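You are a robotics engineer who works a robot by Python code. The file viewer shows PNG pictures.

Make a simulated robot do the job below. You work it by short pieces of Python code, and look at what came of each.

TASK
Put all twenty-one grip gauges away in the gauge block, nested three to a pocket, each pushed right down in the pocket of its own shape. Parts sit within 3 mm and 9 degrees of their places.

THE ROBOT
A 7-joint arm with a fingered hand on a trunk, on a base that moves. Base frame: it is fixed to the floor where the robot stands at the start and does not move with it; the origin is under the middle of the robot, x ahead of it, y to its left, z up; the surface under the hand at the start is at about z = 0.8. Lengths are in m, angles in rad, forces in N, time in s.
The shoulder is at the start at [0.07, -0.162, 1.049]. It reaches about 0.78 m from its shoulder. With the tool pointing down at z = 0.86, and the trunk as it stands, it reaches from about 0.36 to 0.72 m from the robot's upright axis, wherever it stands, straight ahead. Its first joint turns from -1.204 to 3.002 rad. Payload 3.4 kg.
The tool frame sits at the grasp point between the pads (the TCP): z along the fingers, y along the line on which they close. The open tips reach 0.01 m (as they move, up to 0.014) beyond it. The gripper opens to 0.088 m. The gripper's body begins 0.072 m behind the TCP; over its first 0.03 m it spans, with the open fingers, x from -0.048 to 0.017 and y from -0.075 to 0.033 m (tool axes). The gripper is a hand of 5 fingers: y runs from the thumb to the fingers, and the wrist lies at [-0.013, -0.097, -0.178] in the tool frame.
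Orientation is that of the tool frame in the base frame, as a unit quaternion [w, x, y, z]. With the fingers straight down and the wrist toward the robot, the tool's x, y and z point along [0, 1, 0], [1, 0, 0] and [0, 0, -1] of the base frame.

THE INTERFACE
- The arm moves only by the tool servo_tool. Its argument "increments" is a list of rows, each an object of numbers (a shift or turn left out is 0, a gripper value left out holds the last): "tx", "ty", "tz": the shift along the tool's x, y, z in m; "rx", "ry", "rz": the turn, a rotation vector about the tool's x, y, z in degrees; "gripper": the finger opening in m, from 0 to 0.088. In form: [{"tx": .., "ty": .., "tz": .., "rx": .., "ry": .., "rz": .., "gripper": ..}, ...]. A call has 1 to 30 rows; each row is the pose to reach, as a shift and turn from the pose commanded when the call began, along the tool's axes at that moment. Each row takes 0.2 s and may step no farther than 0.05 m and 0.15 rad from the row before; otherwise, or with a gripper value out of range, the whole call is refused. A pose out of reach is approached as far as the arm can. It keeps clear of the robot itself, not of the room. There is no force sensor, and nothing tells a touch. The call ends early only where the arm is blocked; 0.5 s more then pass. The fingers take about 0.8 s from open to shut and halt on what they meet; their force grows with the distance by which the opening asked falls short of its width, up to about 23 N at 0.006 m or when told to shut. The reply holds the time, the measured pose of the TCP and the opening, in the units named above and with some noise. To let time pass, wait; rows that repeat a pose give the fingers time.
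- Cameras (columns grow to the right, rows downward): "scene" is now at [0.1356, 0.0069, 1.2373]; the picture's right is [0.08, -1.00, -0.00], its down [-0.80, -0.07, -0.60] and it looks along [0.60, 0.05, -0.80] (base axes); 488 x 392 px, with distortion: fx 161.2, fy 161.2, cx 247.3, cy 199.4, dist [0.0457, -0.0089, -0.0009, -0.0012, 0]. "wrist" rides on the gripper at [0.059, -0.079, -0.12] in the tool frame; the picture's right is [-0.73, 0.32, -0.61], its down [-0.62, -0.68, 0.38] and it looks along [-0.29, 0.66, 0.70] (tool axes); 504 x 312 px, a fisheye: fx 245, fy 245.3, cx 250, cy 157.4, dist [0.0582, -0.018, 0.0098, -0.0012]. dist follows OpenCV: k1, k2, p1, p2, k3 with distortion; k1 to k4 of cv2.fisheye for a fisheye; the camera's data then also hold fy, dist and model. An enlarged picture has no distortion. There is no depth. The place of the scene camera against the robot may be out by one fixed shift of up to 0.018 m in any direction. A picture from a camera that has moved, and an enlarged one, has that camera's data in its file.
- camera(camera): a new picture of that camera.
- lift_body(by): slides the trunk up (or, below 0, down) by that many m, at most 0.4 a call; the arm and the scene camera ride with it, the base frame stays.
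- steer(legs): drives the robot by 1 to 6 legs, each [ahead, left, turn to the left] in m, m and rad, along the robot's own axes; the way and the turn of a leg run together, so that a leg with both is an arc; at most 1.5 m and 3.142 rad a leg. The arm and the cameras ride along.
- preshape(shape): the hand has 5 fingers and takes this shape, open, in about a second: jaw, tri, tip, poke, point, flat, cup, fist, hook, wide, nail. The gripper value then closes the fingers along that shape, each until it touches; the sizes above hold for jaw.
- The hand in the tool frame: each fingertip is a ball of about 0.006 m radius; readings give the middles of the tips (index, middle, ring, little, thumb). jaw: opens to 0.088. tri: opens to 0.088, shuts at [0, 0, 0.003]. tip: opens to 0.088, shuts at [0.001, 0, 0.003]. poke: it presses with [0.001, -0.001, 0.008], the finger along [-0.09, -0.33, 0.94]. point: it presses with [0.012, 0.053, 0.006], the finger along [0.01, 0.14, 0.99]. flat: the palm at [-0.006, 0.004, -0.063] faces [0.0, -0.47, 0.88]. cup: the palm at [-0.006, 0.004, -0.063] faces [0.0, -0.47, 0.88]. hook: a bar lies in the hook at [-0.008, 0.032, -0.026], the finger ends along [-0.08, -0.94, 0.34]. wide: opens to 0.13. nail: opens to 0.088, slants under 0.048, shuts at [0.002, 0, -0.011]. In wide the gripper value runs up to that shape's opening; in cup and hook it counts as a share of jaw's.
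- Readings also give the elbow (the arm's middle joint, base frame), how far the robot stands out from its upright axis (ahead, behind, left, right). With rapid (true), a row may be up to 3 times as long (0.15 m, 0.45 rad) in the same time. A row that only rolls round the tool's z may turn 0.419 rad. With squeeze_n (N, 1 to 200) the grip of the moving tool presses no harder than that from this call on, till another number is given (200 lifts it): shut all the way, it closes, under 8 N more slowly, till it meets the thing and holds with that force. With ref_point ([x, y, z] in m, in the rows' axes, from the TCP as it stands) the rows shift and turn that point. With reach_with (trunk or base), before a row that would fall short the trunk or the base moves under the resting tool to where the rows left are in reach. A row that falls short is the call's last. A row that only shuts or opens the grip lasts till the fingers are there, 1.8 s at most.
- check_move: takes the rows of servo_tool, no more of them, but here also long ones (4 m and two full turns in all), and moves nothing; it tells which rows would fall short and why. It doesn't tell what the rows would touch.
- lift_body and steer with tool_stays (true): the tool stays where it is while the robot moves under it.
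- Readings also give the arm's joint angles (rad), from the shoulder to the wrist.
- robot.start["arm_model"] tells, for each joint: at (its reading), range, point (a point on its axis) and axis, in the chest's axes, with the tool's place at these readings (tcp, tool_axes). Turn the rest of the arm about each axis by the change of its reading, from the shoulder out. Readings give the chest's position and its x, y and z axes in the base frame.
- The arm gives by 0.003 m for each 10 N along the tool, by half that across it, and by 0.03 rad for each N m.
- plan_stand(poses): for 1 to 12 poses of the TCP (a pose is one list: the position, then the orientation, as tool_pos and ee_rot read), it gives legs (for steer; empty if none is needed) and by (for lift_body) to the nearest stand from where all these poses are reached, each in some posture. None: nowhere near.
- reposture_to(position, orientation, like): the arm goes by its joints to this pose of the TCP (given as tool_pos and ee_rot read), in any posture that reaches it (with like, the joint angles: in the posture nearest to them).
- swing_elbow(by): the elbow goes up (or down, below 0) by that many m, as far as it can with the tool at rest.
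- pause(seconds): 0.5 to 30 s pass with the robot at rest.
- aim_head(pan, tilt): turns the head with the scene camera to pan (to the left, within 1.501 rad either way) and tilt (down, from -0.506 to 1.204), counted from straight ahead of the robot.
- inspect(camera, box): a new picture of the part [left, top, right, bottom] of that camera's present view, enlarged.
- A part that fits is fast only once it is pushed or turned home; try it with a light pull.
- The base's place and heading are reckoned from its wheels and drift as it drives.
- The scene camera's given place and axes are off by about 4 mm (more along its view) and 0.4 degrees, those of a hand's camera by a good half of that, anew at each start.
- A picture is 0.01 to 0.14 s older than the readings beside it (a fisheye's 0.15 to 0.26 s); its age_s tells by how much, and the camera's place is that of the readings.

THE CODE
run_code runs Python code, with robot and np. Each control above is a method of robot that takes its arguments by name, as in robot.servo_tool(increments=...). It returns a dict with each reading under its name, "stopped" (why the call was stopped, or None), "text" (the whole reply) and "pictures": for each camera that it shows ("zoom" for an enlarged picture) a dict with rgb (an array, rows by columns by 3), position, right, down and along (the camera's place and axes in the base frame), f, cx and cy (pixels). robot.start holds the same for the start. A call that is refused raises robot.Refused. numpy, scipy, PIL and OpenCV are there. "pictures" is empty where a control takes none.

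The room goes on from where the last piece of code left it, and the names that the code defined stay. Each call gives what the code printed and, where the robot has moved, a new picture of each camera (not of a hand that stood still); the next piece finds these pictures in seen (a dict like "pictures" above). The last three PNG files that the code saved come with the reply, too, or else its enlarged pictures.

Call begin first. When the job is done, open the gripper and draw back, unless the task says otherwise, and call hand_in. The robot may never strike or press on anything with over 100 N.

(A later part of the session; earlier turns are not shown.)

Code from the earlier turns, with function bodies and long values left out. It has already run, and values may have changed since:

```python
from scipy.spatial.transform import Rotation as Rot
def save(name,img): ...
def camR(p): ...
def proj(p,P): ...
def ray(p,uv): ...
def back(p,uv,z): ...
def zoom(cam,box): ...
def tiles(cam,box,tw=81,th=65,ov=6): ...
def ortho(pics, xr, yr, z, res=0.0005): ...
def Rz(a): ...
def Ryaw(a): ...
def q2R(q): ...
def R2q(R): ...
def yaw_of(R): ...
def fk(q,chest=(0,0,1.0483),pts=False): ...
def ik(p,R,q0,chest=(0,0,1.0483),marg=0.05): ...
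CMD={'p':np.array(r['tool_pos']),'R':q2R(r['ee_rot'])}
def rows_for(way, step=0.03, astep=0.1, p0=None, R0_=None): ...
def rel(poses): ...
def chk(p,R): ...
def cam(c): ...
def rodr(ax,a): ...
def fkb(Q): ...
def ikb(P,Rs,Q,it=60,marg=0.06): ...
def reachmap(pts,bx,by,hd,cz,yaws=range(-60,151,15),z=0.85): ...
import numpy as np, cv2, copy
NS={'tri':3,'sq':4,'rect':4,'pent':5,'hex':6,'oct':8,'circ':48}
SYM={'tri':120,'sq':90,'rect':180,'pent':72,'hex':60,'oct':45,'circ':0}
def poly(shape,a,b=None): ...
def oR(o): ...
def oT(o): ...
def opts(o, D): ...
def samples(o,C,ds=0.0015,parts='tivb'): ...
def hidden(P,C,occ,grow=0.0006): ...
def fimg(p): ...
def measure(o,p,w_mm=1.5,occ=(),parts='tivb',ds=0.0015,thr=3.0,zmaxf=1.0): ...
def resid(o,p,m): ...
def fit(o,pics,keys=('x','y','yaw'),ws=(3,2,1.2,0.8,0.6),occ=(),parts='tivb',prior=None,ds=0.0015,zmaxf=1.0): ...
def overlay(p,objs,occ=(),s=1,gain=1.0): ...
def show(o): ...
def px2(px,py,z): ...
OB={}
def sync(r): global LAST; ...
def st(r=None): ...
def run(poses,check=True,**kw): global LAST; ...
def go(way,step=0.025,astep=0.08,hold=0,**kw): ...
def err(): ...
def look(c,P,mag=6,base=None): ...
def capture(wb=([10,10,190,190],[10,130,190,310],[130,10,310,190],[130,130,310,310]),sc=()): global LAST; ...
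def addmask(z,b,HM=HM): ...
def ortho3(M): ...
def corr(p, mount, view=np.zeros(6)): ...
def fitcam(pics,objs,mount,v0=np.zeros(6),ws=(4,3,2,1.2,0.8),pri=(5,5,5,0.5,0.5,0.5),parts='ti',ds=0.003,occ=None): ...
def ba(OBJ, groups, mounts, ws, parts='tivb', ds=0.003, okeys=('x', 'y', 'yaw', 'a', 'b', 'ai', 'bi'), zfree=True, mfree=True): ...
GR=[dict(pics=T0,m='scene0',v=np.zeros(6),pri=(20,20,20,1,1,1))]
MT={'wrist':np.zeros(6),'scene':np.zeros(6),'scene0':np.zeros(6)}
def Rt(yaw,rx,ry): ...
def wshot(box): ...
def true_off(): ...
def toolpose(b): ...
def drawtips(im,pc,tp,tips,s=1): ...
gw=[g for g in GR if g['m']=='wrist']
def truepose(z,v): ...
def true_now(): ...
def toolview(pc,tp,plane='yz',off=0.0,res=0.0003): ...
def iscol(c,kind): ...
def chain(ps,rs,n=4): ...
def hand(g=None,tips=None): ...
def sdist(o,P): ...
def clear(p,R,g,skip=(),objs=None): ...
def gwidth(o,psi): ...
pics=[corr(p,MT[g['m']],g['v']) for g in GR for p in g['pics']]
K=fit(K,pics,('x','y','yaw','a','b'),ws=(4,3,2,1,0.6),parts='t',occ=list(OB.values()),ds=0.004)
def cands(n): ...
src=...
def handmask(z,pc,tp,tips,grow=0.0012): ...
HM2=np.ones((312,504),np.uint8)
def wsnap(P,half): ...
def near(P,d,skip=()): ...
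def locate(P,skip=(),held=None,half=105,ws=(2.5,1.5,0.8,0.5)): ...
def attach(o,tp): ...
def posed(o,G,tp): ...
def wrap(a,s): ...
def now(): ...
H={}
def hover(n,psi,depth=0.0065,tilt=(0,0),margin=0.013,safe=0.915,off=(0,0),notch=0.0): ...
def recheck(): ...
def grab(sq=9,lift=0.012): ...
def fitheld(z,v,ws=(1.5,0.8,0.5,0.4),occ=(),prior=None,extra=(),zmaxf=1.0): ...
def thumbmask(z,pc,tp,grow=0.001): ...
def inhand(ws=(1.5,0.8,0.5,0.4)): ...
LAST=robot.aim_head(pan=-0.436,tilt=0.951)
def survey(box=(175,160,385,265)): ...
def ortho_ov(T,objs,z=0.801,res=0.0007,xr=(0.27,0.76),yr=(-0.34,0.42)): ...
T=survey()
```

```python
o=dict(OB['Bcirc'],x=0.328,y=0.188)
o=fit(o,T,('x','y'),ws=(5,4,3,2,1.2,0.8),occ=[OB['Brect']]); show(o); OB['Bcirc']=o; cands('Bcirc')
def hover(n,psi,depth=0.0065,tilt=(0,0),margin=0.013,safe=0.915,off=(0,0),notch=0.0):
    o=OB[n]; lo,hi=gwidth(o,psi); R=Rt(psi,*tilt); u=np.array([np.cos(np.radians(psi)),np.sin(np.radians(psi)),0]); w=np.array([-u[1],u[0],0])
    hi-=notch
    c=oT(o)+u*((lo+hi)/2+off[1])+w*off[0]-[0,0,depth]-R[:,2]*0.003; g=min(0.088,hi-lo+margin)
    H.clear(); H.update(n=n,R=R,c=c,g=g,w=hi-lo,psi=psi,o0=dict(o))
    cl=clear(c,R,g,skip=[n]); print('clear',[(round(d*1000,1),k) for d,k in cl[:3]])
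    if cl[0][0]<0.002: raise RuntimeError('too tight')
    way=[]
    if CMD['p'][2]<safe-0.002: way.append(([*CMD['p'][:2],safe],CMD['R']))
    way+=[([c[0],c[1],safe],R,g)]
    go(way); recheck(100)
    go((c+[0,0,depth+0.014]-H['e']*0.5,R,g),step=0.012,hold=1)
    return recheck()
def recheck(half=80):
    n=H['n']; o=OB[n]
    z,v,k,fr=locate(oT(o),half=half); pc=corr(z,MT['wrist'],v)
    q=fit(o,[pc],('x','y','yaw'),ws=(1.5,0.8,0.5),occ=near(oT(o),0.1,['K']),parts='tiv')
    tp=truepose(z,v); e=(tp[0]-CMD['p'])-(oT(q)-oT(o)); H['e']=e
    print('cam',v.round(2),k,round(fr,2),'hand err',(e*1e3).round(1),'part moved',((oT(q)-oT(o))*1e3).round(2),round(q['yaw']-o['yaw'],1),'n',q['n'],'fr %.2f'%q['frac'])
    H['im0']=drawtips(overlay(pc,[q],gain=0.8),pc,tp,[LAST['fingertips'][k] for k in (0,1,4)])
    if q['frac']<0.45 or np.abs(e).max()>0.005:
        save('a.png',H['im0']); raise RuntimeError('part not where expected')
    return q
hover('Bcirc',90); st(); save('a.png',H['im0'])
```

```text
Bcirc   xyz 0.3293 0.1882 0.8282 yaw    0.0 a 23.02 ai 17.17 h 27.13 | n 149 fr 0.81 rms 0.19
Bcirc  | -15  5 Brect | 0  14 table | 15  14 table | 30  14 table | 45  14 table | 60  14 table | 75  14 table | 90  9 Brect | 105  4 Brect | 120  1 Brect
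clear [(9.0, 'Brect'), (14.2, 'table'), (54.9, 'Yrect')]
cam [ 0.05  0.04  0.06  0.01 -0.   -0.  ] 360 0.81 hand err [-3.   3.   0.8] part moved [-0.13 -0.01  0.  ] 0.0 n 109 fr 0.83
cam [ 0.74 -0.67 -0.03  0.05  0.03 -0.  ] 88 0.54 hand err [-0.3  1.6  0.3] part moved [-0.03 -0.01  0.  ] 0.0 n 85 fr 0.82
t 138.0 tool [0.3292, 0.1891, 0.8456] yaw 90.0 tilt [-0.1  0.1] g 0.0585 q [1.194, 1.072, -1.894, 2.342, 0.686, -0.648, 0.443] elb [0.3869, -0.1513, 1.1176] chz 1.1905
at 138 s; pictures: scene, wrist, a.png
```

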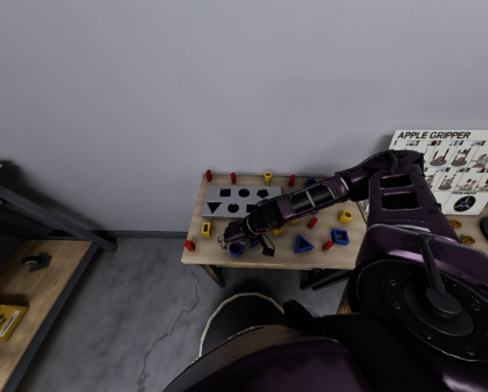

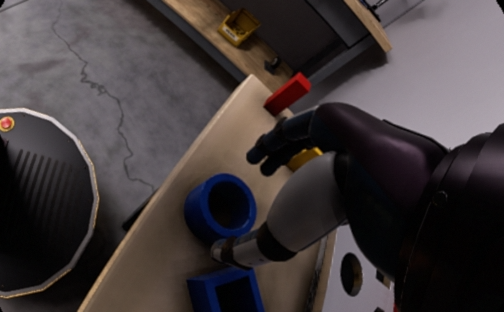

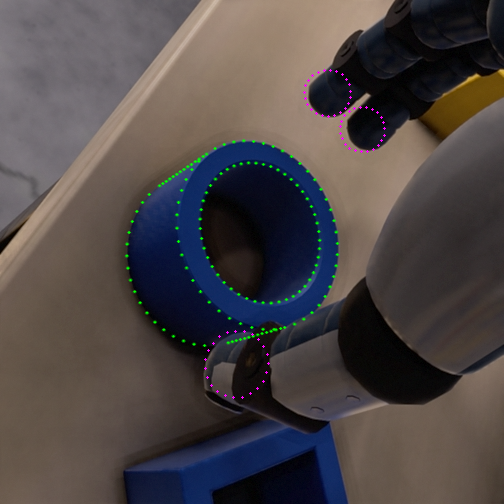

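```python
q=grab(); st(); save('a.png',H['im1'])
```

```text
width 39.3 expected 45.9 [[0.0072, 0.0269, 0.002], [-0.0077, 0.0261, 0.0035], [0.0012, -0.0274, 0.0033]]
in hand [-0.54  0.1  -4.37] shift [-0.54  0.1  -0.87] rot [-0.9  0.2 -0. ] n 92 fr 0.86 rms 0.10 {'x': 0.06, 'y': 0.12, 'z': 0.17, 'tx': 0.13, 'ty': 0.1}
t 141.8 tool [0.3305, 0.1874, 0.8367] yaw 90.0 tilt [-0.1  0.1] g 0.0391 q [1.162, 1.066, -1.887, 2.323, 0.661, -0.637, 0.445] elb [0.3863, -0.1477, 1.1149] chz 1.1905
at 142 s; pictures: scene, wrist, a.png
```

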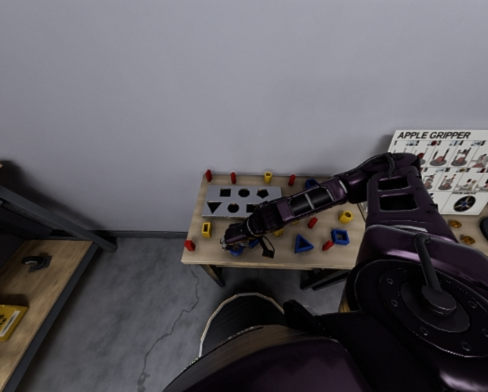

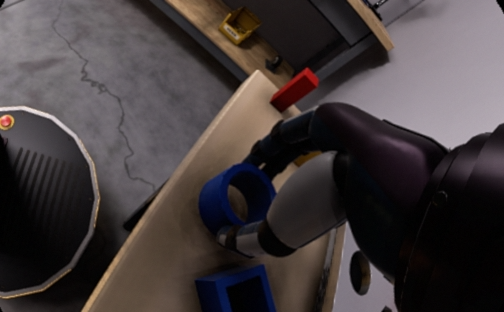

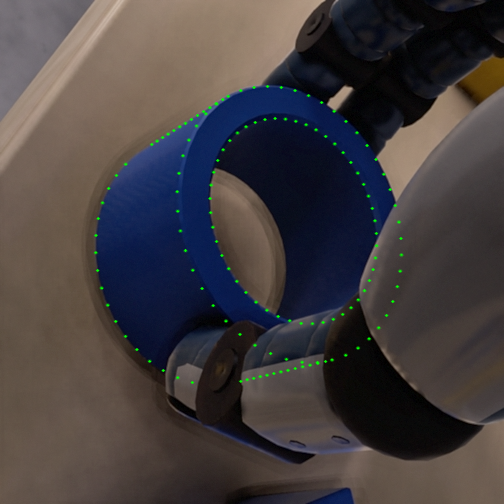

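```python
src=r'''
TGT={'B':'P','Y':'B','R':'Y'}
def bottom(o): return oT(o)-oR(o)[:,2]*o['h']
def goal(gap,psi=None):
    # tool pose that puts the held part upright over the target
    t=OB[H['t']]; o=H['o0']; G=H['G']; sym=SYM[o['shape']]
    Rn=CMD['R'] if psi is None else Ryaw(psi)@Ryaw(H['psi']).T@H['R']
    q=posed(o,G,(np.zeros(3),Rn)); yw=q['yaw']+wrap(t['yaw']-q['yaw'],sym)
    R=Rz(yw)@G[1].T; top=oT(t)+[0,0,gap+o['h']]
    return top-R@G[0],R
def sense(refit=True,quiet=False,ws=(1.5,0.8,0.5,0.4),tws=(1.2,0.7,0.5)):
    t=OB[H['t']]; n=H['n']; h0=posed(H['o0'],H['G'],now())
    z1,v,k,fr=locate(oT(t),skip=[n],held=h0,half=115)
    z=wsnap(oT(h0)-[0,0,h0['h']*0.55],64 if h0['kind']=='B' else 58)
    # same state: carry the correction over to the second picture
    v2=v.copy(); v2[:3]+=(z1['position']-z['position'])*1e3
    occ=[o for o in near(oT(t),0.11,[n,'K']) if o['kind']!='P' and o['name']!=t['name']]
    hq=posed(H['o0'],H['G'],truepose(z,v2)); dep=t['z']-bottom(hq)[2]
    zm=1.0 if dep<0.0005 else 1-(dep+0.002)/hq['h']
    q,pc,tp=fitheld(z,v2,ws,occ=occ,zmaxf=zm,prior=dict(x=1.5,y=1.5,z=1.5,yaw=3,tx=2,ty=2))
    G=attach(q,tp); slip=(G[0]-H['G'][0])*1e3; srot=np.degrees(Rot.from_matrix(G[1]@H['G'][1].T).as_rotvec()); H['G']=G
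    pt=dict(pc,mask=z['m1']); t2=t
    if refit:
        t2=fit(t,[pt],('x','y','yaw'),ws=tws,occ=occ+[q],parts='ti',ds=0.001,prior=dict(x=0.5,y=0.5,yaw=1))
        if t['kind']!='P' and t2['frac']>0.5 and t2['n']>15: OB[H['t']]=dict(t2)
    tt=OB[H['t']]; b=bottom(q); ax=oR(q)[:,2]; gap=b[2]-tt['z']
    bb=b+ax*max(0,-gap)/ax[2]
    e=(oT(tt)-bb)[:2]; ey=wrap(tt['yaw']-q['yaw'],SYM[q['shape']])
    S=dict(e=e,gap=gap,eyaw=ey,q=q,tp=tp,slip=slip,srot=srot,fr=fr,tilt=np.hypot(q['tx'],q['ty']))
    if not quiet: print('e',(e*1e3).round(2),'gap %.1f yaw %.1f tilt %.1f %.1f'%(gap*1e3,ey,q['tx'],q['ty']),'| slip',slip.round(1),srot.round(1),'| cam %d %.2f held %d %.2f tgt'%(k,fr,q['n'],q['frac']),((oT(t2)-oT(t))[:2]*1e3).round(2),t2.get('n'),'| dz %.1f'%((tp[0][2]-CMD['p'][2])*1e3))
    H['S']=S; H['im2']=overlay(pc,[q,tt],occ=[q],gain=0.8); H['z']=z; H['v']=v2; H['z1']=z1; H['pc']=pc
    return S
def correct(gap,gain=1.0,rot=True,step=0.006):
    S=H['S']; p,R=goal(gap); tp=S['tp']
    if rot:
        dR=R@tp[1].T; Rn=dR@CMD['R']; d=p-tp[0]
    else:
        Rn=CMD['R']; d=np.r_[S['e'],gap-S['gap']]
    d=np.r_[d[:2]*gain,d[2]]
    go((CMD['p']+d,Rn),step=step,hold=1,check=False)
def carry(psi,safe=0.935,gap=0.018,via=()):
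    o=H['o0']; H['t']=TGT[o['kind']]+o['shape']
    p,R=goal(gap,psi); print('place yaw %.1f'%yaw_of(R),'clear',[(round(d*1000,1),k) for d,k in clear(goal(-0.012,psi)[0],R,H['w']+0.01,skip=[H['n'],H['t'],'K'])[:3]])
    go(([*CMD['p'][:2],safe],CMD['R']),step=0.02)
    go(list(via)+[([p[0],p[1],safe],R)],step=0.025,astep=0.08)
    go((p,R),step=0.012,hold=1)
    return sense(ws=(2.5,1.5,0.8,0.5,0.4))
'''
open('fitlib6.py','w').write(src); exec(src)
carry(80); a=H['im2']; correct(0.004); sense(); st(); save('a.png',np.hstack([a,H['im2']]))
```

```text
place yaw 80.0 clear [(22.1, 'table'), (77.2, 'Yrect'), (95.4, 'Brect')]
e [1.88 1.14] gap 20.3 yaw 0.0 tilt -0.9 1.5 | slip [ 0.3  0.1 -0.1] [ 1.3  1.3 -0. ] | cam 389 0.95 held 89 0.82 tgt [-0.12 -0.19] 21 | dz 2.2
e [ 0.46 -0.41] gap 2.1 yaw 0.0 tilt -0.3 0.0 | slip [-0.7  0.1  0.1] [ 0.1  0.1 -0. ] | cam 219 0.58 held 91 0.84 tgt [-0.77 -0.33] 14 | dz 0.3
t 147.9 tool [0.4928, 0.208, 0.8465] yaw 80.1 tilt [ 1.6 -0. ] g 0.0394 q [1.307, 0.955, -1.84, 1.799, 1.274, -0.496, -0.021] elb [0.4086, -0.1118, 1.1378] chz 1.1996
at 148 s; pictures: scene, wrist, a.png
```

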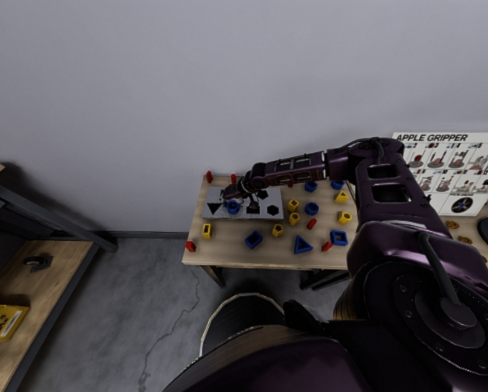

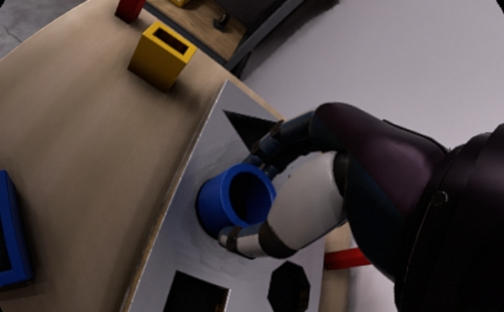

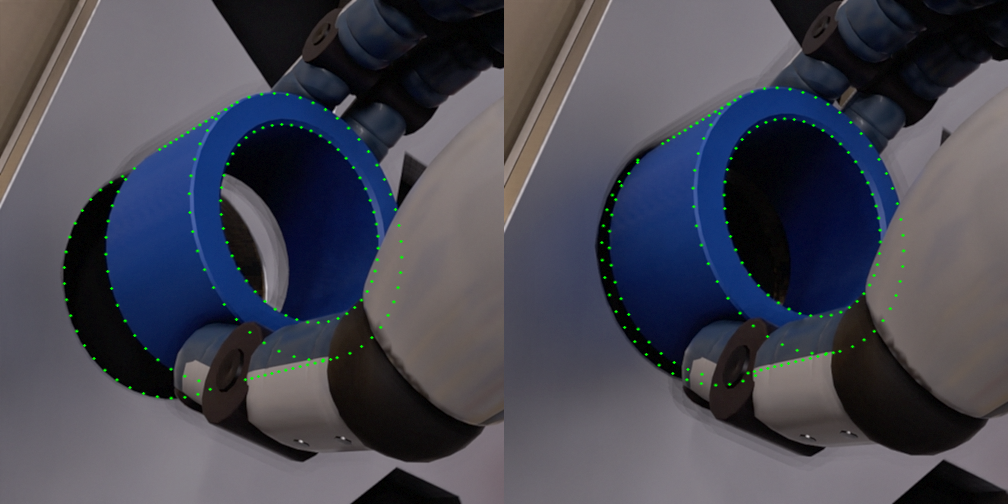

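```python
z1=H['z1']; print(H['v'], z1['position']-H['z']['position'])
pc=corr(z1,MT['wrist'],H['v'])
im=overlay(pc,near(oT(OB['Pcirc']),0.16,['Bcirc']),occ=[H['S']['q']],s=2,gain=0.8)
for o in near(oT(OB['Pcirc']),0.16,['Bcirc']):
    m=measure(o,pc,1.5,[H['S']['q']],'tiv',0.002)
    if m:
        r=resid(o,pc,m)*m['mpp']; print(o['name'],len(r),m['nvis'],np.round(r[::4],1))
save('a.png',im)
```

```text
[-0.48568223 -0.48710926  1.65216243  0.04928765  0.02174914 -0.34479395] [0. 0. 0.]
Rhex 30 36 [ 0.2  0.2  0.2  0.1 -0.4  0.4  0.5  0.6]
Yrect 10 10 [0.2 0.2 0. ]
Psq 4 4 [-0.4]
Poct 47 47 [ 0.2  0.1  0.2  0.2  0.2  0.1 -0.3 -0.3 -0.4 -0.5 -0.6 -0.6]
Ptri 53 53 [-0.1 -0.1 -0.1 -0.1 -0.1 -0.1 -0.1 -0.1 -0.3 -0.2 -0.1 -0.2 -0.1 -0.1]
Pcirc 15 15 [ 0.4 -1.  -0.8 -0.7]
Prect 37 37 [-0.1 -0.1 -0.1 -0.1 -0.1 -0.9 -0.9 -1.   0.6  0.6]
K 171 172 [ 1.2 -0.1 -0.1 -0.1 -0.  -0.1 -0.   0.   0.  -0.2 -0.3 -0.3 -0.3 -0.3 -0.3 -0.3 -0.3 -0.3 -0.4 -0.4 -0.4 -0.4  0.4  0.4  0.4  0.4  0.3  0.3  0.3  0.2  0.2  0.2  0.1  0.  -0.   0.  -0.  -0.  -0.1
 -0.1 -0.2 -0.2 -0.1]
at 148 s; pictures: a.png
```

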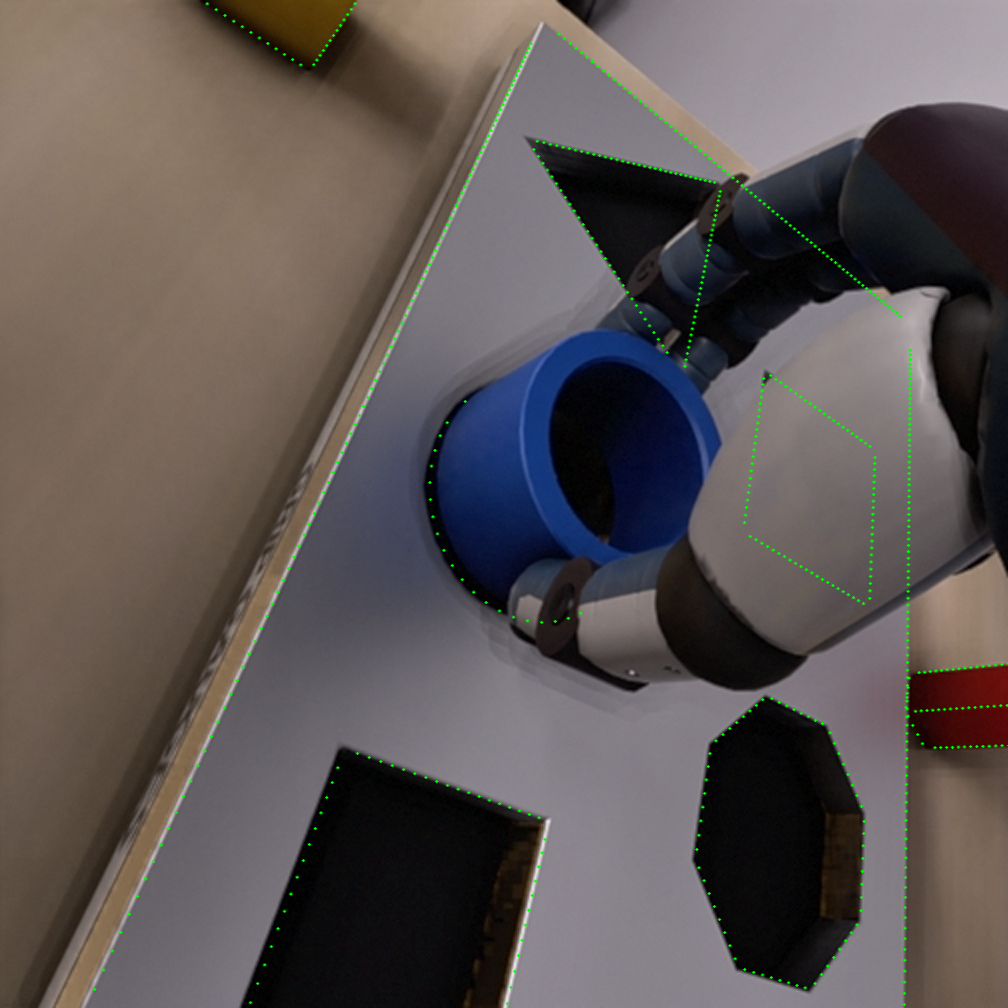

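```python
def locate(P,skip=(),held=None,half=105,ws=(2.5,1.5,0.8,0.5,0.4)):
    z=wsnap(P,half); objs=near(P,0.17,list(skip)+['K']); occ=objs+([held] if held else [])
    v,n,fr=fitcam([z],objs,MT['wrist'],ws=ws,pri=(0.5,0.5,0.5,0.03,0.03,0.03),parts='tiv',ds=0.002,occ=occ)
    return z,v,n,fr
sense(); print(H['v']); save('a.png',H['im2'])
```

```text
e [-0.18 -0.34] gap 2.0 yaw 0.0 tilt -0.3 0.1 | slip [0. 0. 0.] [-0.  0.  0.] | cam 168 0.81 held 91 0.84 tgt [-0.17 -0.41] 15 | dz 0.3
[ 0.5771127  -0.94673541  1.62845012  0.05186827  0.05684798 -0.06893835]
at 148 s; pictures: a.png
```

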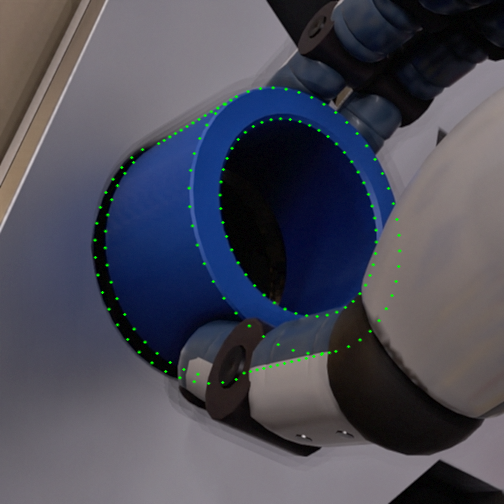

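```python
correct(-0.0025,rot=False,step=0.002); sense(); a=H['im2']; st(); print(LAST['fingertips'])
save('a.png',a)
```

```text
e [0.25 0.16] gap -1.1 yaw 0.0 tilt -0.4 0.1 | slip [ 0.5 -0.4 -0.3] [ 0.   0.1 -0. ] | cam 181 0.85 held 75 0.83 tgt [-0.09 -0.6 ] 15 | dz 1.3
t 148.8 tool [0.4908, 0.2072, 0.8426] yaw 80.1 tilt [ 1.6 -0. ] g 0.0394 q [1.299, 0.951, -1.84, 1.791, 1.271, -0.487, -0.024] elb [0.4088, -0.1107, 1.1375] chz 1.1996  
[[0.0072, 0.0269, 0.002], [-0.0066, 0.0264, 0.0044], [-0.0211, -0.0038, -0.0551], [-0.0313, -0.004, -0.0591], [0.0015, -0.027, 0.0018]]
at 149 s; pictures: scene, wrist, a.png
```

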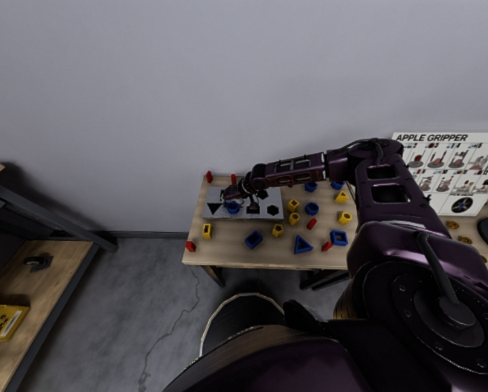

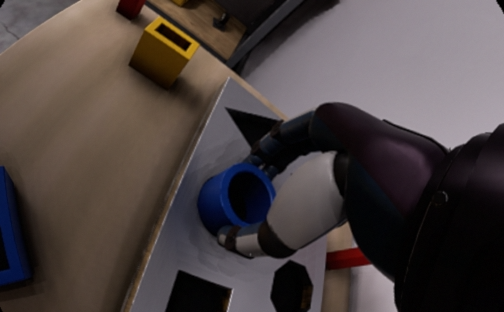

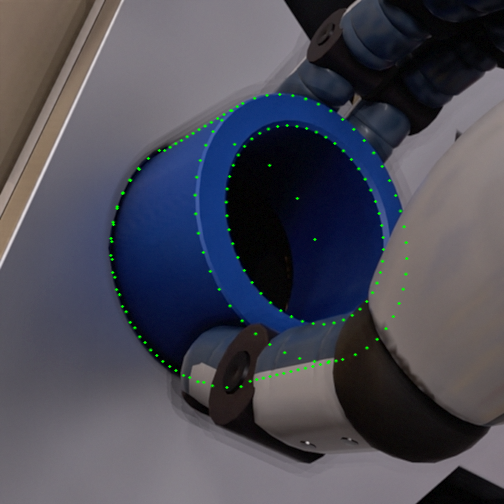

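```python
def down(d,step=0.002): go((CMD['p']-[0,0,d],CMD['R']),step=step,hold=1,check=False)
down(0.003); S=sense(refit=False); a=H['im2']
if S['gap']<-0.003 and S['tilt']<2:
    correct(-0.011,rot=False,step=0.002,gain=0.7); sense(refit=False)
st(); save('a.png',np.hstack([a,H['im2']]))
```

```text
e [ 0.02 -0.16] gap -4.5 yaw 0.0 tilt -0.3 0.1 | slip [0.  0.1 0.1] [ 0.  0. -0.] | cam 173 0.85 held 71 0.81 tgt [0. 0.] 126 | dz 1.0
e [-0.84 -0.51] gap -11.5 yaw 0.0 tilt 0.0 0.3 | slip [0.1 0.1 0.2] [-0.3  0.2  0. ] | cam 166 0.87 held 67 0.83 tgt [0. 0.] 126 | dz 0.7
t 150.7 tool [0.494, 0.2073, 0.8328] yaw 80.1 tilt [ 1.6 -0. ] g 0.039 q [1.279, 0.937, -1.841, 1.765, 1.269, -0.469, -0.035] elb [0.4095, -0.11, 1.1347] chz 1.1996
at 151 s; pictures: scene, wrist, a.png
```

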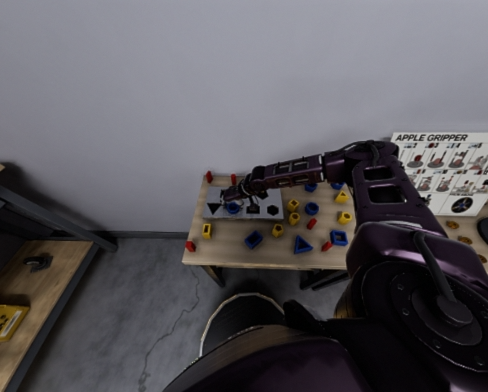

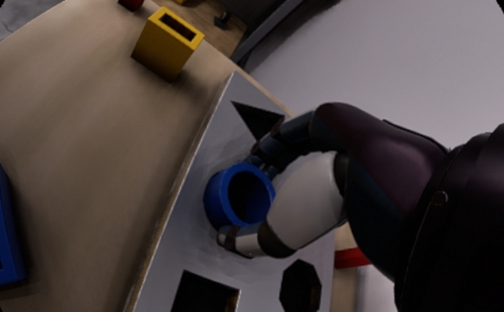

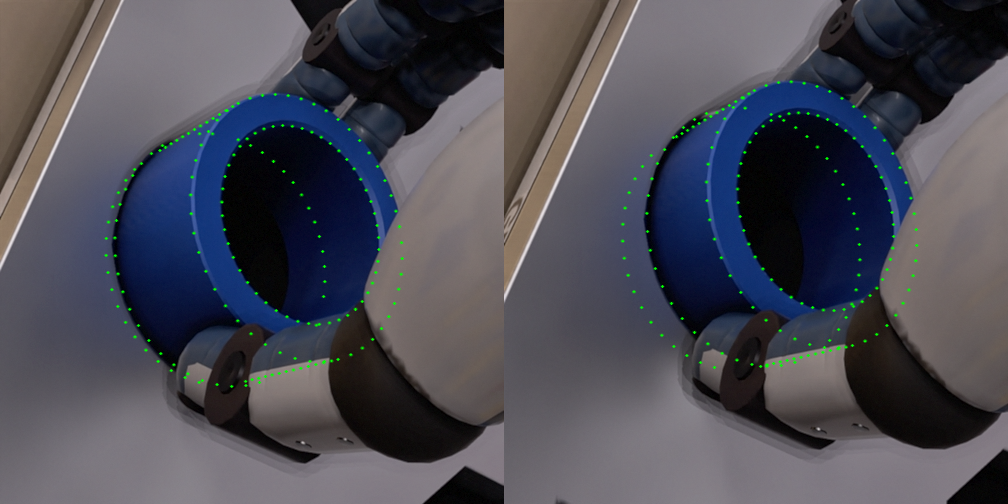

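```python
def release(extra=0.011,up=0.022):
    g=min(0.088,H['w']+extra)
    go((CMD['p']+[0,0,0.0005],CMD['R'],g),hold=3,check=False)
    go((CMD['p']+[0,0,up],CMD['R'],g),step=0.006,hold=1,check=False)
def seated(n=None,z0=None):
    n=n or H['n']; o0=OB[n] if z0 is None and n!=H.get('n') else H['o0']; t=OB[TGT[o0['kind']]+o0['shape']]
    yw=t['yaw']+wrap((H['S']['q']['yaw'] if n==H.get('n') else o0['yaw'])-t['yaw'],SYM[o0['shape']])*0
    o=dict(o0,x=t['x'],y=t['y'],z=(z0 or FLOOR+o0['h']),yaw=yw,tx=0.,ty=0.)
    z1,v,k,fr=locate(oT(t),skip=[n,t['name']] if t['kind']=='P' else [n],held=o,half=115)
    z=wsnap(oT(o),64); pc=corr(z,MT['wrist'],v); best=None
    for dz in (0,0.003,0.007,-0.003):
        q=fit(dict(o,z=o['z']+dz),[pc],('x','y','z','yaw','tx','ty'),ws=(2,1.2,0.7,0.5,0.4),parts='tiv',ds=0.001,zmaxf=0.25,prior=dict(x=1,y=1,z=6,yaw=3,tx=1.5,ty=1.5))
        if best is None or q['n']>best['n']: best=q
        if q['frac']>0.8: break
    q=best; print('%s bottom z %.4f offset'%(n,q['z']-q['h']),((oT(q)-oT(OB['P'+q['shape']]))[:2]*1e3).round(2),'yaw %.1f tilt %.1f %.1f n %d fr %.2f cam %d %.2f'%(wrap(q['yaw']-t['yaw'],SYM[q['shape']]),q['tx'],q['ty'],q['n'],q['frac'],k,fr))
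    H['im3']=overlay(pc,[q],gain=0.8); H['tp']=truepose(z,v)
    return q
FLOOR=0.804
release(); q=seated(); st(); save('a.png',H['im3'])
```

```text
Bcirc bottom z 0.8111 offset [0.24 0.37] yaw 0.0 tilt 0.1 -0.1 n 85 fr 0.93 cam 170 0.92
t 153.6 tool [0.4925, 0.2084, 0.857] yaw 80.1 tilt [1.7 0.1] g 0.0564 q [1.323, 0.965, -1.822, 1.82, 1.283, -0.522, -0.019] elb [0.4093, -0.1157, 1.1434] chz 1.1996
at 154 s; pictures: scene, wrist, a.png
```

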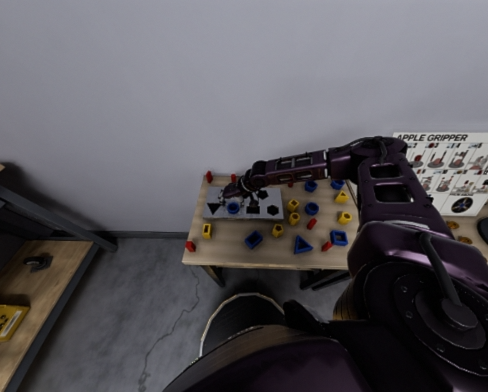

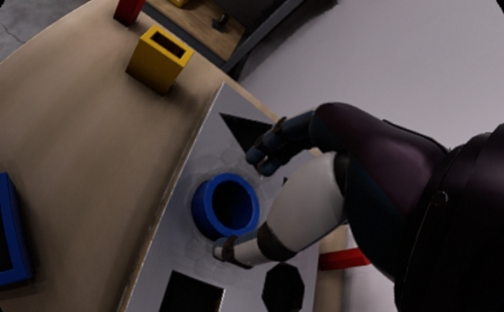

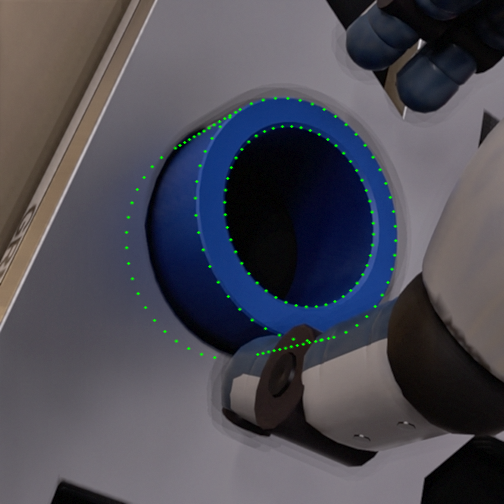

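```python
OB['Bcirc']=q; OB['Pcirc']['covered']=True
g=gw[2]; pc=corr(g['pics'][3],MT['wrist'],g['v'])
def depthov(pc,names,s=2,gain=0.35):
    im=overlay(pc,[],s=s,gain=gain)
    for n in names:
        o=OB[n]; V=poly(o['shape'],o['a'],o.get('b'))@oR(o)[:2,:2].T+[o['x'],o['y']]
        for d,c in ((0,(0,255,0)),(0.005,(255,255,0)),(0.010,(255,0,0)),(0.015,(0,255,255)),(0.02,(255,0,255))):
            for u in (proj(pc,np.c_[V,np.full(len(V),o['z']-d)])+0.5)*s-0.5: cv2.circle(im,(int(round(u[0])),int(round(u[1]))),2,c,-1)
    return im
save('a.png',depthov(pc,['Ptri','Psq','Poct']))
```

```text
at 154 s; pictures: a.png
```

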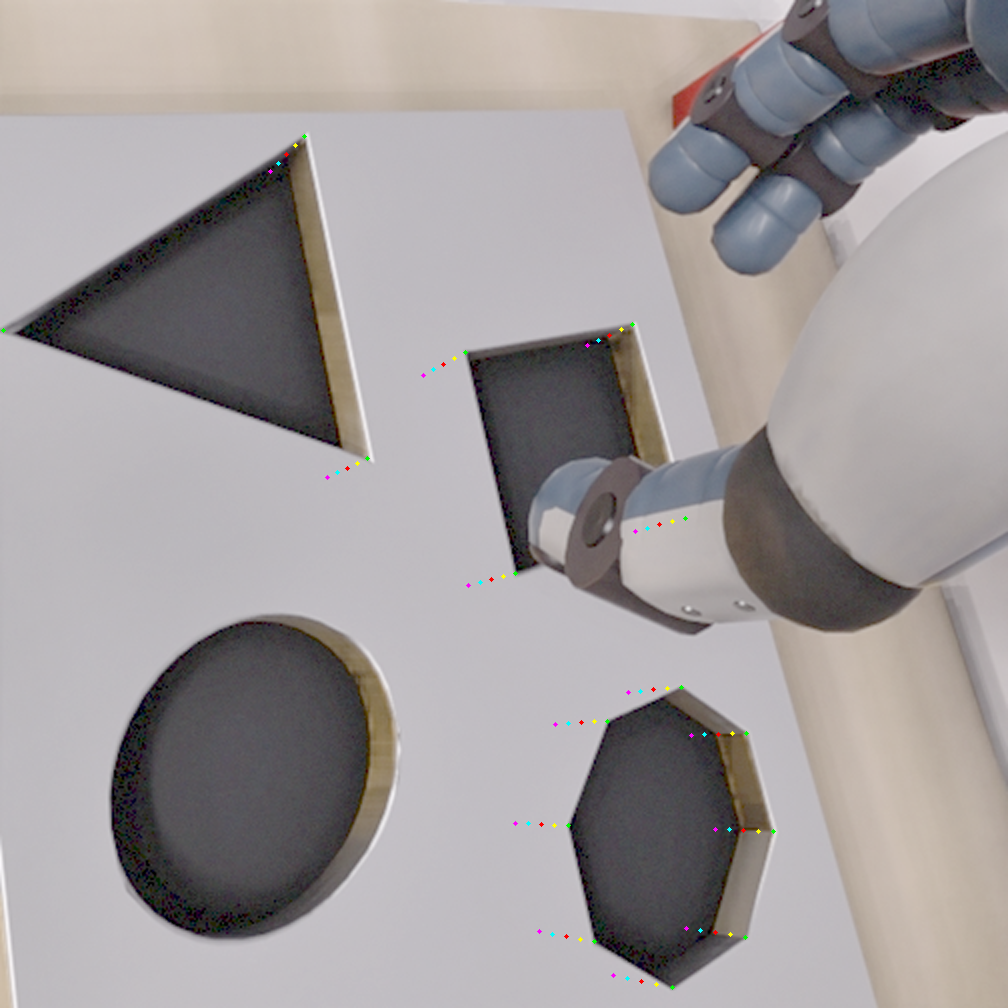

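```python
src=r'''
FLOOR=0.8108
def insert(tol=0.00045,tries=5):
    full=OB[H['t']]['z']-FLOOR
    for a in range(tries):
        correct(0.003); S=sense()
        for i in range(4):
            if np.linalg.norm(S['e'])<tol and abs(S['eyaw'])<0.9 and S['tilt']<1.0 and S['gap']<0.0045: break
            correct(0.0022,gain=0.85,rot=(abs(S['eyaw'])>0.5 or S['tilt']>0.6)); S=sense()
        H['im_pre']=H['im2']
        if S['q']['frac']<0.5: raise RuntimeError('poor fit')
        correct(-0.003,rot=False,gain=0.7,step=0.002); S=sense(refit=False)
        if S['gap']>-0.0018 and S['tilt']<1.5 and np.linalg.norm(S['e'])<0.0012:
            go((CMD['p']+np.r_[S['e']*0.8,-0.0015],CMD['R']),hold=1,check=False); S=sense(refit=False)
        if S['gap']<-0.0018 and S['tilt']<2.2: break
        print('  not in; lifting'); go((CMD['p']+[0,0,0.006],CMD['R']),step=0.003,hold=1,check=False); sense()
    else: raise RuntimeError('did not enter')
    while S['gap']>-full+0.001:
        g0=S['gap']; tg=max(-full-0.0005,g0-0.007)
        correct(tg,rot=False,gain=0.6,step=0.002); S=sense(refit=False)
        if S['tilt']>3.5 or (S['gap']-tg>0.0025 and S['gap']>-full+0.0015): raise RuntimeError('stuck on the way down')
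        if tg<=-full: break
    down(0.001)
def finish():
    release(); q=seated(); n=H['n']
    ok=abs(q['z']-q['h']-FLOOR)<0.0012 and q['frac']>0.5
    OB[n]=q; OB[n]['done']=ok
    if q['kind']=='B': OB[H['t']]['covered']=True
    if not ok: print('CHECK SEATING')
    return q
def sheet(keys=('im0','im1','im_pre','im3'),s=380):
    ims=[cv2.resize(H[k],(s,s),interpolation=cv2.INTER_AREA) for k in keys if k in H]
    save('a.png',np.hstack(ims))
def job(n,psi1,psi2,sq=9,**kw):
    try:
        hover(n,psi1,safe=0.925,**kw); q=grab(sq)
        if q['frac']<0.5: raise RuntimeError('poor in-hand fit')
        carry(psi2,safe=0.945); insert(); finish(); sheet()
    except RuntimeError as e:
        print('ERR',e); sheet(('im0','im1','im2'))
    st()
'''
open('fitlib7.py','w').write(src); exec(src)
OB['Bcirc']['done']=True
job('Brect',131.4,88.8)
```

```text
clear [(14.2, 'table'), (30.7, 'Ypent'), (51.5, 'K')]
cam [ 1.09  0.56 -0.97 -0.   -0.01 -0.09] 187 0.61 hand err [ 0.2 -1.2  0.1] part moved [-0.06  0.01  0.  ] 0.7 n 240 fr 0.92
cam [-0.09 -0.56  2.5   0.02  0.01  0.01] 111 0.7 hand err [-1.9 -0.2  1.8] part moved [0.01 0.   0.  ] -0.1 n 165 fr 0.77
width 49.6 expected 53.7 [[0.0079, 0.0312, 0.0042], [-0.0076, 0.0311, 0.0029], [0.0004, -0.0317, 0.0032]]
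in hand [ 1.58 -0.25 -5.37] shift [ 1.58 -0.25 -1.87] rot [ 0.3 -1.   0.5] n 266 fr 0.72 rms 0.08 {'x': 0.02, 'y': 0.07, 'z': 0.09, 'yaw': 0.04, 'tx': 0.06, 'ty': 0.07}
place yaw 89.3 clear [(5.7, 'Bcirc'), (21.7, 'table'), (77.5, 'Ypent')]
e [ 1.63 -0.19] gap 18.3 yaw -0.2 tilt 0.0 -0.4 | slip [-0.1  0.2  0.4] [ 0.1 -0.1 -0.1] | cam 249 0.96 held 326 0.88 tgt [ 0.05 -0.17] 90 | dz 0.7
e [-2.09 -0.65] gap 2.4 yaw 0.1 tilt -0.1 0.2 | slip [-0.   0.1  0.1] [-0. -0. -0.] | cam 208 0.80 held 302 0.81 tgt [ 0.16 -0.4 ] 76 | dz 0.2
e [0.22 0.08] gap 2.5 yaw 0.0 tilt 0.0 0.4 | slip [-0.   0.1  0.1] [-0.1  0.  -0. ] | cam 206 0.82 held 291 0.78 tgt [-0.39 -0.4 ] 70 | dz 0.6
e [-0.15 -1.26] gap -3.9 yaw -0.6 tilt 1.6 1.2 | slip [-1.2  1.3  1.8] [-1.6  0.8 -0.6] | cam 205 0.78 held 225 0.76 tgt [0. 0.] 244 | dz 1.5
e [-0.9  -1.21] gap -11.8 yaw -0.6 tilt 1.6 1.5 | slip [ 0.  -0.1 -0.2] [-0.   0.4 -0. ] | cam 188 0.70 held 203 0.74 tgt [0. 0.] 244 | dz 0.5
Brect bottom z 0.8113 offset [-0.21 -0.23] yaw 0.2 tilt 0.0 -0.2 n 299 fr 1.00 cam 209 0.95
t 175.6 tool [0.4931, 0.1271, 0.8539] yaw 89.3 tilt [-1.5  0.5] g 0.0669 q [1.161, 1.145, -1.665, 1.726, 1.836, -0.616, -0.806] elb [0.3768, -0.1649, 1.1492] chz 1.2117
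at 176 s; pictures: scene, wrist, a.png
```

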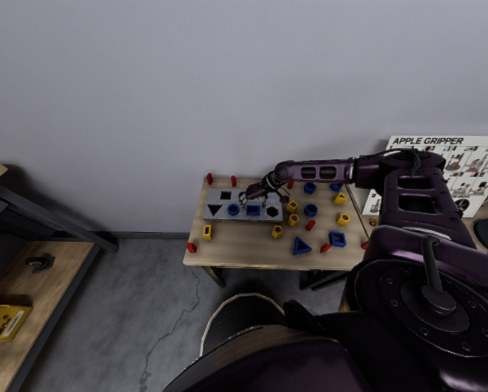

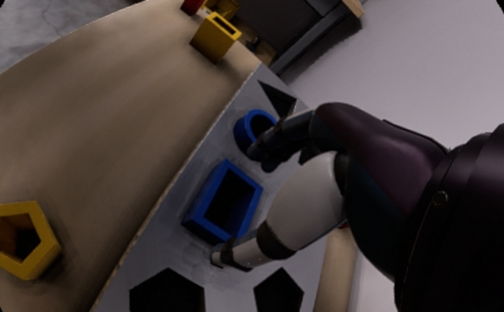

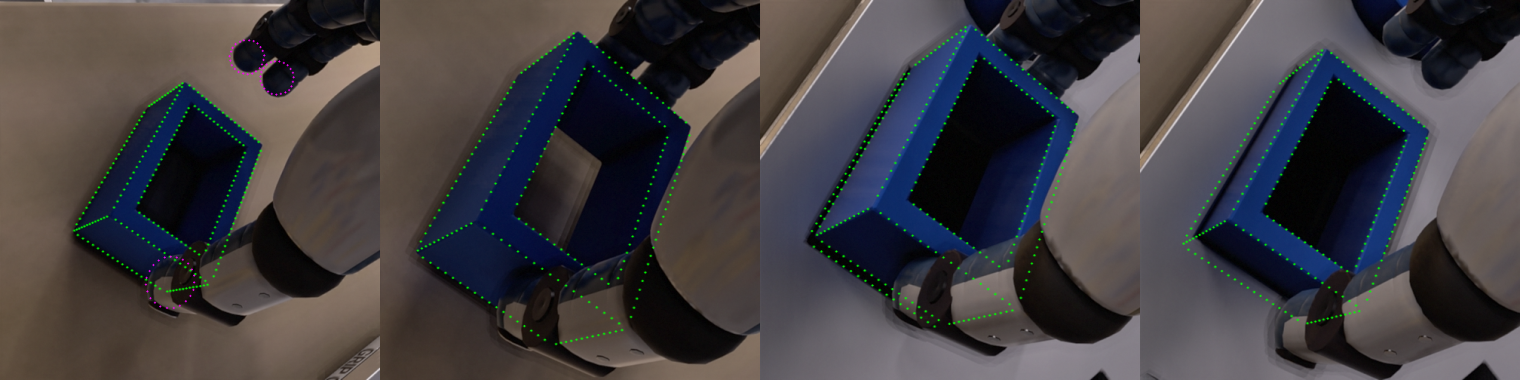

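```python
def vmid(z): return np.r_[(np.array(LAST['tool_pos'])-toolpose(z['base'])[0])*500,0,0,0]
def locate(P,skip=(),held=None,half=105,ws=(2.0,1.3,0.8,0.5,0.4)):
    z=wsnap(P,half); objs=near(P,0.17,list(skip)+['K']); occ=objs+([held] if held else [])
    v,n,fr=fitcam([z],objs,MT['wrist'],v0=vmid(z),ws=ws,pri=(0.15,0.15,0.15,0.02,0.02,0.02),parts='tiv',ds=0.002,occ=occ)
    return z,v,n,fr
def recheck(half=75):
    n=H['n']; o=OB[n]
    z=wsnap(oT(o),half); v=vmid(z); pc=corr(z,MT['wrist'],v)
    q=fit(o,[pc],('x','y','yaw'),ws=(3,2,1.2,0.8,0.5),occ=near(oT(o),0.1,['K']),parts='tivb')
    tp=truepose(z,v); e=(tp[0]-CMD['p'])-(oT(q)-oT(o)); H['e']=e
    print('hand err',(e*1e3).round(1),'part off',((oT(q)-oT(o))*1e3).round(1),round(q['yaw']-o['yaw'],1),'n',q['n'],'fr %.2f'%q['frac'])
    H['im0']=drawtips(overlay(pc,[q],gain=0.8),pc,tp,[LAST['fingertips'][k] for k in (0,1,4)])
    if q['frac']<0.45 or np.abs(e).max()>0.0055: raise RuntimeError('part not where expected')
    return q
job('Bsq',82.2,88.8)
```

```text
clear [(14.2, 'table'), (24.7, 'Rtri'), (37.3, 'Rpent')]
hand err [-3.2  0.8 -0.5] part off [ 1.3 -0.3  0. ] 0.1 n 237 fr 0.77
hand err [0.4 1.3 0.2] part off [-1.  -1.7  0. ] 0.0 n 80 fr 0.32
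ERR part not where expected
t 181.8 tool [0.3778, -0.183, 0.8465] yaw 82.5 tilt [0.  0.2] g 0.0594 q [1.389, 1.916, -2.162, 1.681, 2.464, -0.805, -1.895] elb [0.1902, -0.2889, 1.2033] chz 1.2062
at 182 s; pictures: scene, wrist, a.png
```

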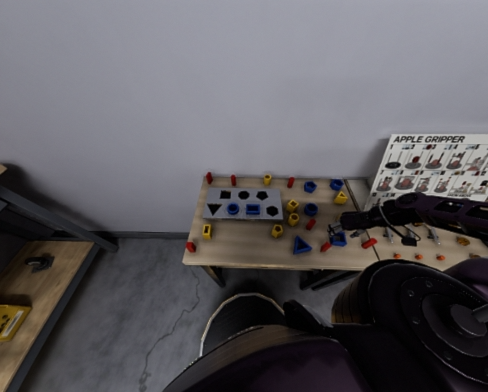

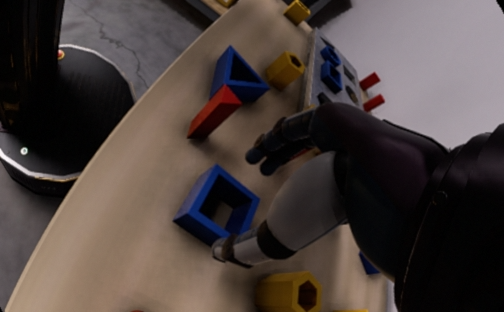

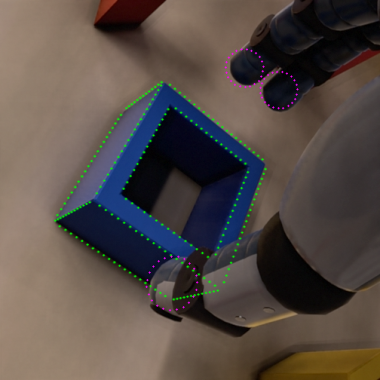

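```python
o=OB['Bsq']; z=wsnap(oT(o),62); v=vmid(z); print(v); pc=corr(z,MT['wrist'],v)
q=fit(o,[pc],('x','y','z','yaw'),ws=(3,2,1.2,0.8,0.5),parts='tivb'); show(o); show(q)
q2=fit(q,[pc],('x','y','z','yaw','a','ai','h'),ws=(1.2,0.8,0.5),parts='tivb'); show(q2)
save('a.png',overlay(pc,[q],s=2,gain=0.7))
```

```text
[ 0.68833307 -0.16306508  0.82554192  0.          0.          0.        ]
Bsq     xyz 0.3761 -0.1820 0.8282 yaw   -7.8 a 22.53 ai 16.80 h 27.13 | n 442 fr 0.98 rms 0.09
Bsq     xyz 0.3759 -0.1826 0.8256 yaw   -7.8 a 22.53 ai 16.80 h 27.13 | n 169 fr 0.67 rms 0.07
Bsq     xyz 0.3758 -0.1827 0.8258 yaw   -7.8 a 22.49 ai 16.76 h 25.33 | n 189 fr 0.77 rms 0.07
at 182 s; pictures: a.png
```

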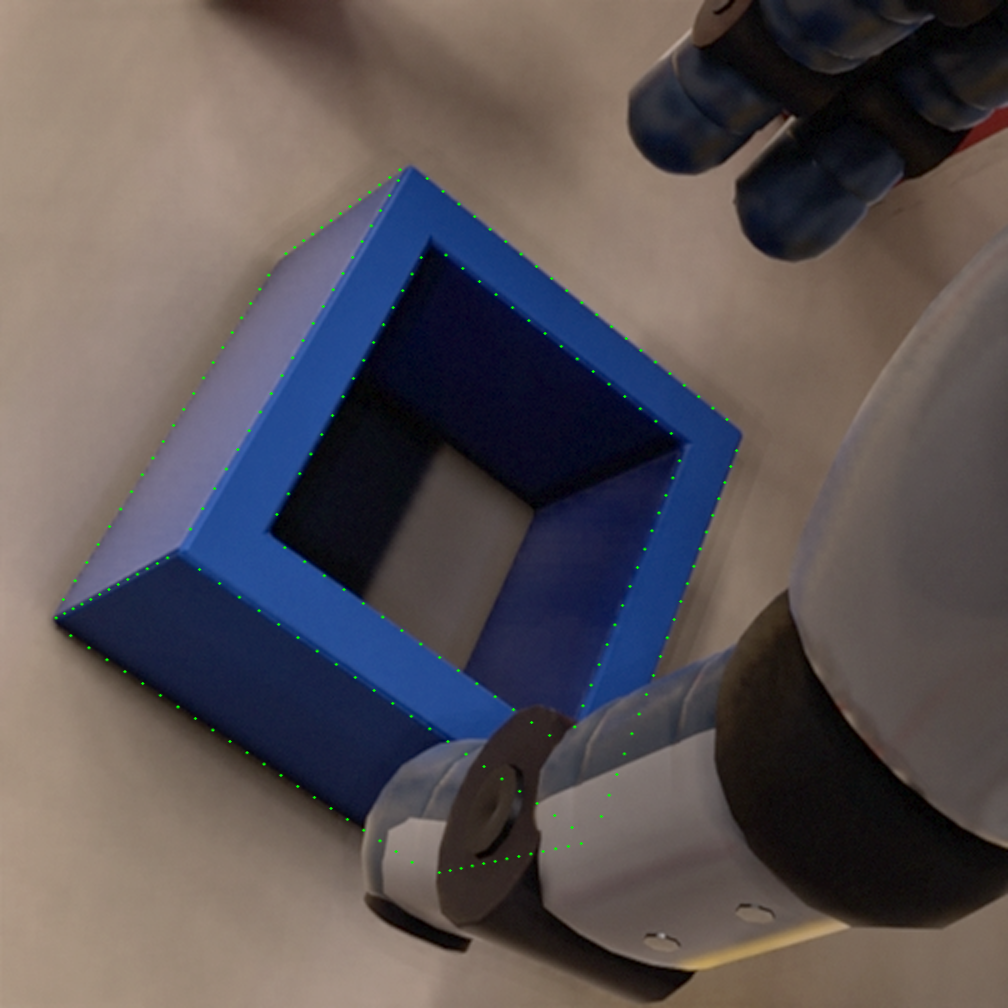

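```python
pics=[corr(p,MT[g['m']],g['v']) for g in GR for p in g['pics']]
OBcal={n:dict(o) for n,o in OB.items()}
OBcal['Brect']=dict(OB['Brect'],x=0.3665,y=0.1269,z=0.8282,yaw=131.4,tx=0,ty=0); OBcal['Bcirc']=dict(OB['Bcirc'],x=0.3983,y=0.2309,z=0.8282,tx=0,ty=0)
occ=[o for o in OBcal.values() if o['kind'] in 'BYR']
NEW={}
for k in 'BYR':
    for sh in NS:
        o=OBcal[k+sh]; pp=[p for p in pics if (oT(o)-p['position'])@p['along']>0.03 and -50<proj(p,oT(o))[0][0]<550 and -50<proj(p,oT(o))[0][1]<550]
        q=fit(o,pp,('x','y','z','yaw','a','b','ai','bi','h'),ws=(1.5,1.0,0.7,0.5),occ=occ,ds=0.002); NEW[k+sh]=q; show(q); print('      bottom %.4f'%(q['z']-q['h']),len(pp),float(q['sd']['z']))
```

```text
Btri    xyz 0.3453 -0.0419 0.8283 yaw   73.4 a 19.00 ai 13.33 h 27.40 | n 1208 fr 0.89 rms 0.14
      bottom 0.8009 10 0.03
Bsq     xyz 0.3761 -0.1820 0.8283 yaw   -7.8 a 22.52 ai 16.80 h 27.32 | n 1038 fr 0.94 rms 0.12
      bottom 0.8009 9 0.05
Brect   xyz 0.3664 0.1269 0.8283 yaw  131.4 a 26.83 b 19.07 ai 21.27 bi 13.29 h 26.68 | n 3679 fr 0.85 rms 0.16
      bottom 0.8016 36 0.02
Bpent   xyz 0.6228 -0.1365 0.8282 yaw   10.4 a 22.51 ai 16.70 h 27.31 | n 998 fr 0.94 rms 0.16
      bottom 0.8009 10 0.07
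Bhex    xyz 0.6366 -0.2607 0.8282 yaw   46.4 a 23.16 ai 17.10 h 27.15 | n 627 fr 0.92 rms 0.15
      bottom 0.8011 6 0.19
Boct    xyz 0.5016 -0.1141 0.8282 yaw   28.3 a 23.57 ai 17.66 h 27.16 | n 1239 fr 0.77 rms 0.14
      bottom 0.8010 12 0.05
Bcirc   xyz 0.3983 0.2309 0.8281 yaw    0.0 a 23.02 ai 17.16 h 27.04 | n 3677 fr 0.84 rms 0.17
      bottom 0.8010 43 0.02
Ytri    xyz 0.5544 -0.2451 0.8426 yaw   49.5 a 12.41 ai 6.63 h 40.85 | n 573 fr 0.95 rms 0.18
      bottom 0.8017 4 0.19
Ysq     xyz 0.5109 -0.0374 0.8424 yaw   44.6 a 15.97 ai 10.12 h 40.51 | n 1280 fr 0.93 rms 0.15
      bottom 0.8019 15 0.03
Yrect   xyz 0.3959 0.2976 0.8424 yaw    1.6 a 20.32 b 12.42 ai 14.67 bi 6.63 h 41.51 | n 4057 fr 0.86 rms 0.18
      bottom 0.8009 35 0.02
Ypent   xyz 0.3998 0.0372 0.8423 yaw   63.6 a 15.95 ai 10.18 h 40.93 | n 1981 fr 0.85 rms 0.16
      bottom 0.8014 33 0.03
Yhex    xyz 0.4532 -0.2254 0.8420 yaw    7.7 a 16.50 ai 10.59 h 41.11 | n 732 fr 0.92 rms 0.15
      bottom 0.8009 8 0.16
Yoct    xyz 0.4490 -0.0315 0.8423 yaw  -19.3 a 17.05 ai 11.11 h 40.53 | n 1491 fr 0.87 rms 0.16
      bottom 0.8017 18 0.04
Ycirc   xyz 0.6593 0.0571 0.8421 yaw    0.0 a 16.48 ai 10.38 h 41.30 | n 1160 fr 0.77 rms 0.18
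      bottom 0.8008 26 0.05
Rtri    xyz 0.3374 -0.1216 0.8564 yaw   70.2 a 5.78 h 55.64 | n 536 fr 0.91 rms 0.12
      bottom 0.8008 9 0.08
Rsq     xyz 0.3354 0.3440 0.8564 yaw    0.5 a 9.23 h 55.57 | n 1347 fr 0.90 rms 0.19
      bottom 0.8008 24 0.03
Rrect   xyz 0.6618 0.3273 0.8564 yaw  160.7 a 13.55 b 5.81 h 55.33 | n 1736 fr 0.97 rms 0.10
      bottom 0.8011 27 0.05
Rpent   xyz 0.4242 -0.0917 0.8561 yaw   15.9 a 9.27 h 55.58 | n 925 fr 0.87 rms 0.16
      bottom 0.8005 13 0.07
Rhex    xyz 0.6485 0.2146 0.8563 yaw   -9.3 a 9.84 h 55.11 | n 1686 fr 0.76 rms 0.14
      bottom 0.8012 34 0.05
Roct    xyz 0.6370 -0.0485 0.8560 yaw   42.4 a 10.35 h 54.99 | n 526 fr 0.79 rms 0.13
      bottom 0.8010 9 0.13
Rcirc   xyz 0.3539 -0.2759 0.8560 yaw    0.0 a 9.89 h 54.52 | n 176 fr 0.70 rms 0.10
      bottom 0.8015 3 0.4
at 182 s; pictures: none, as the robot has not moved
```

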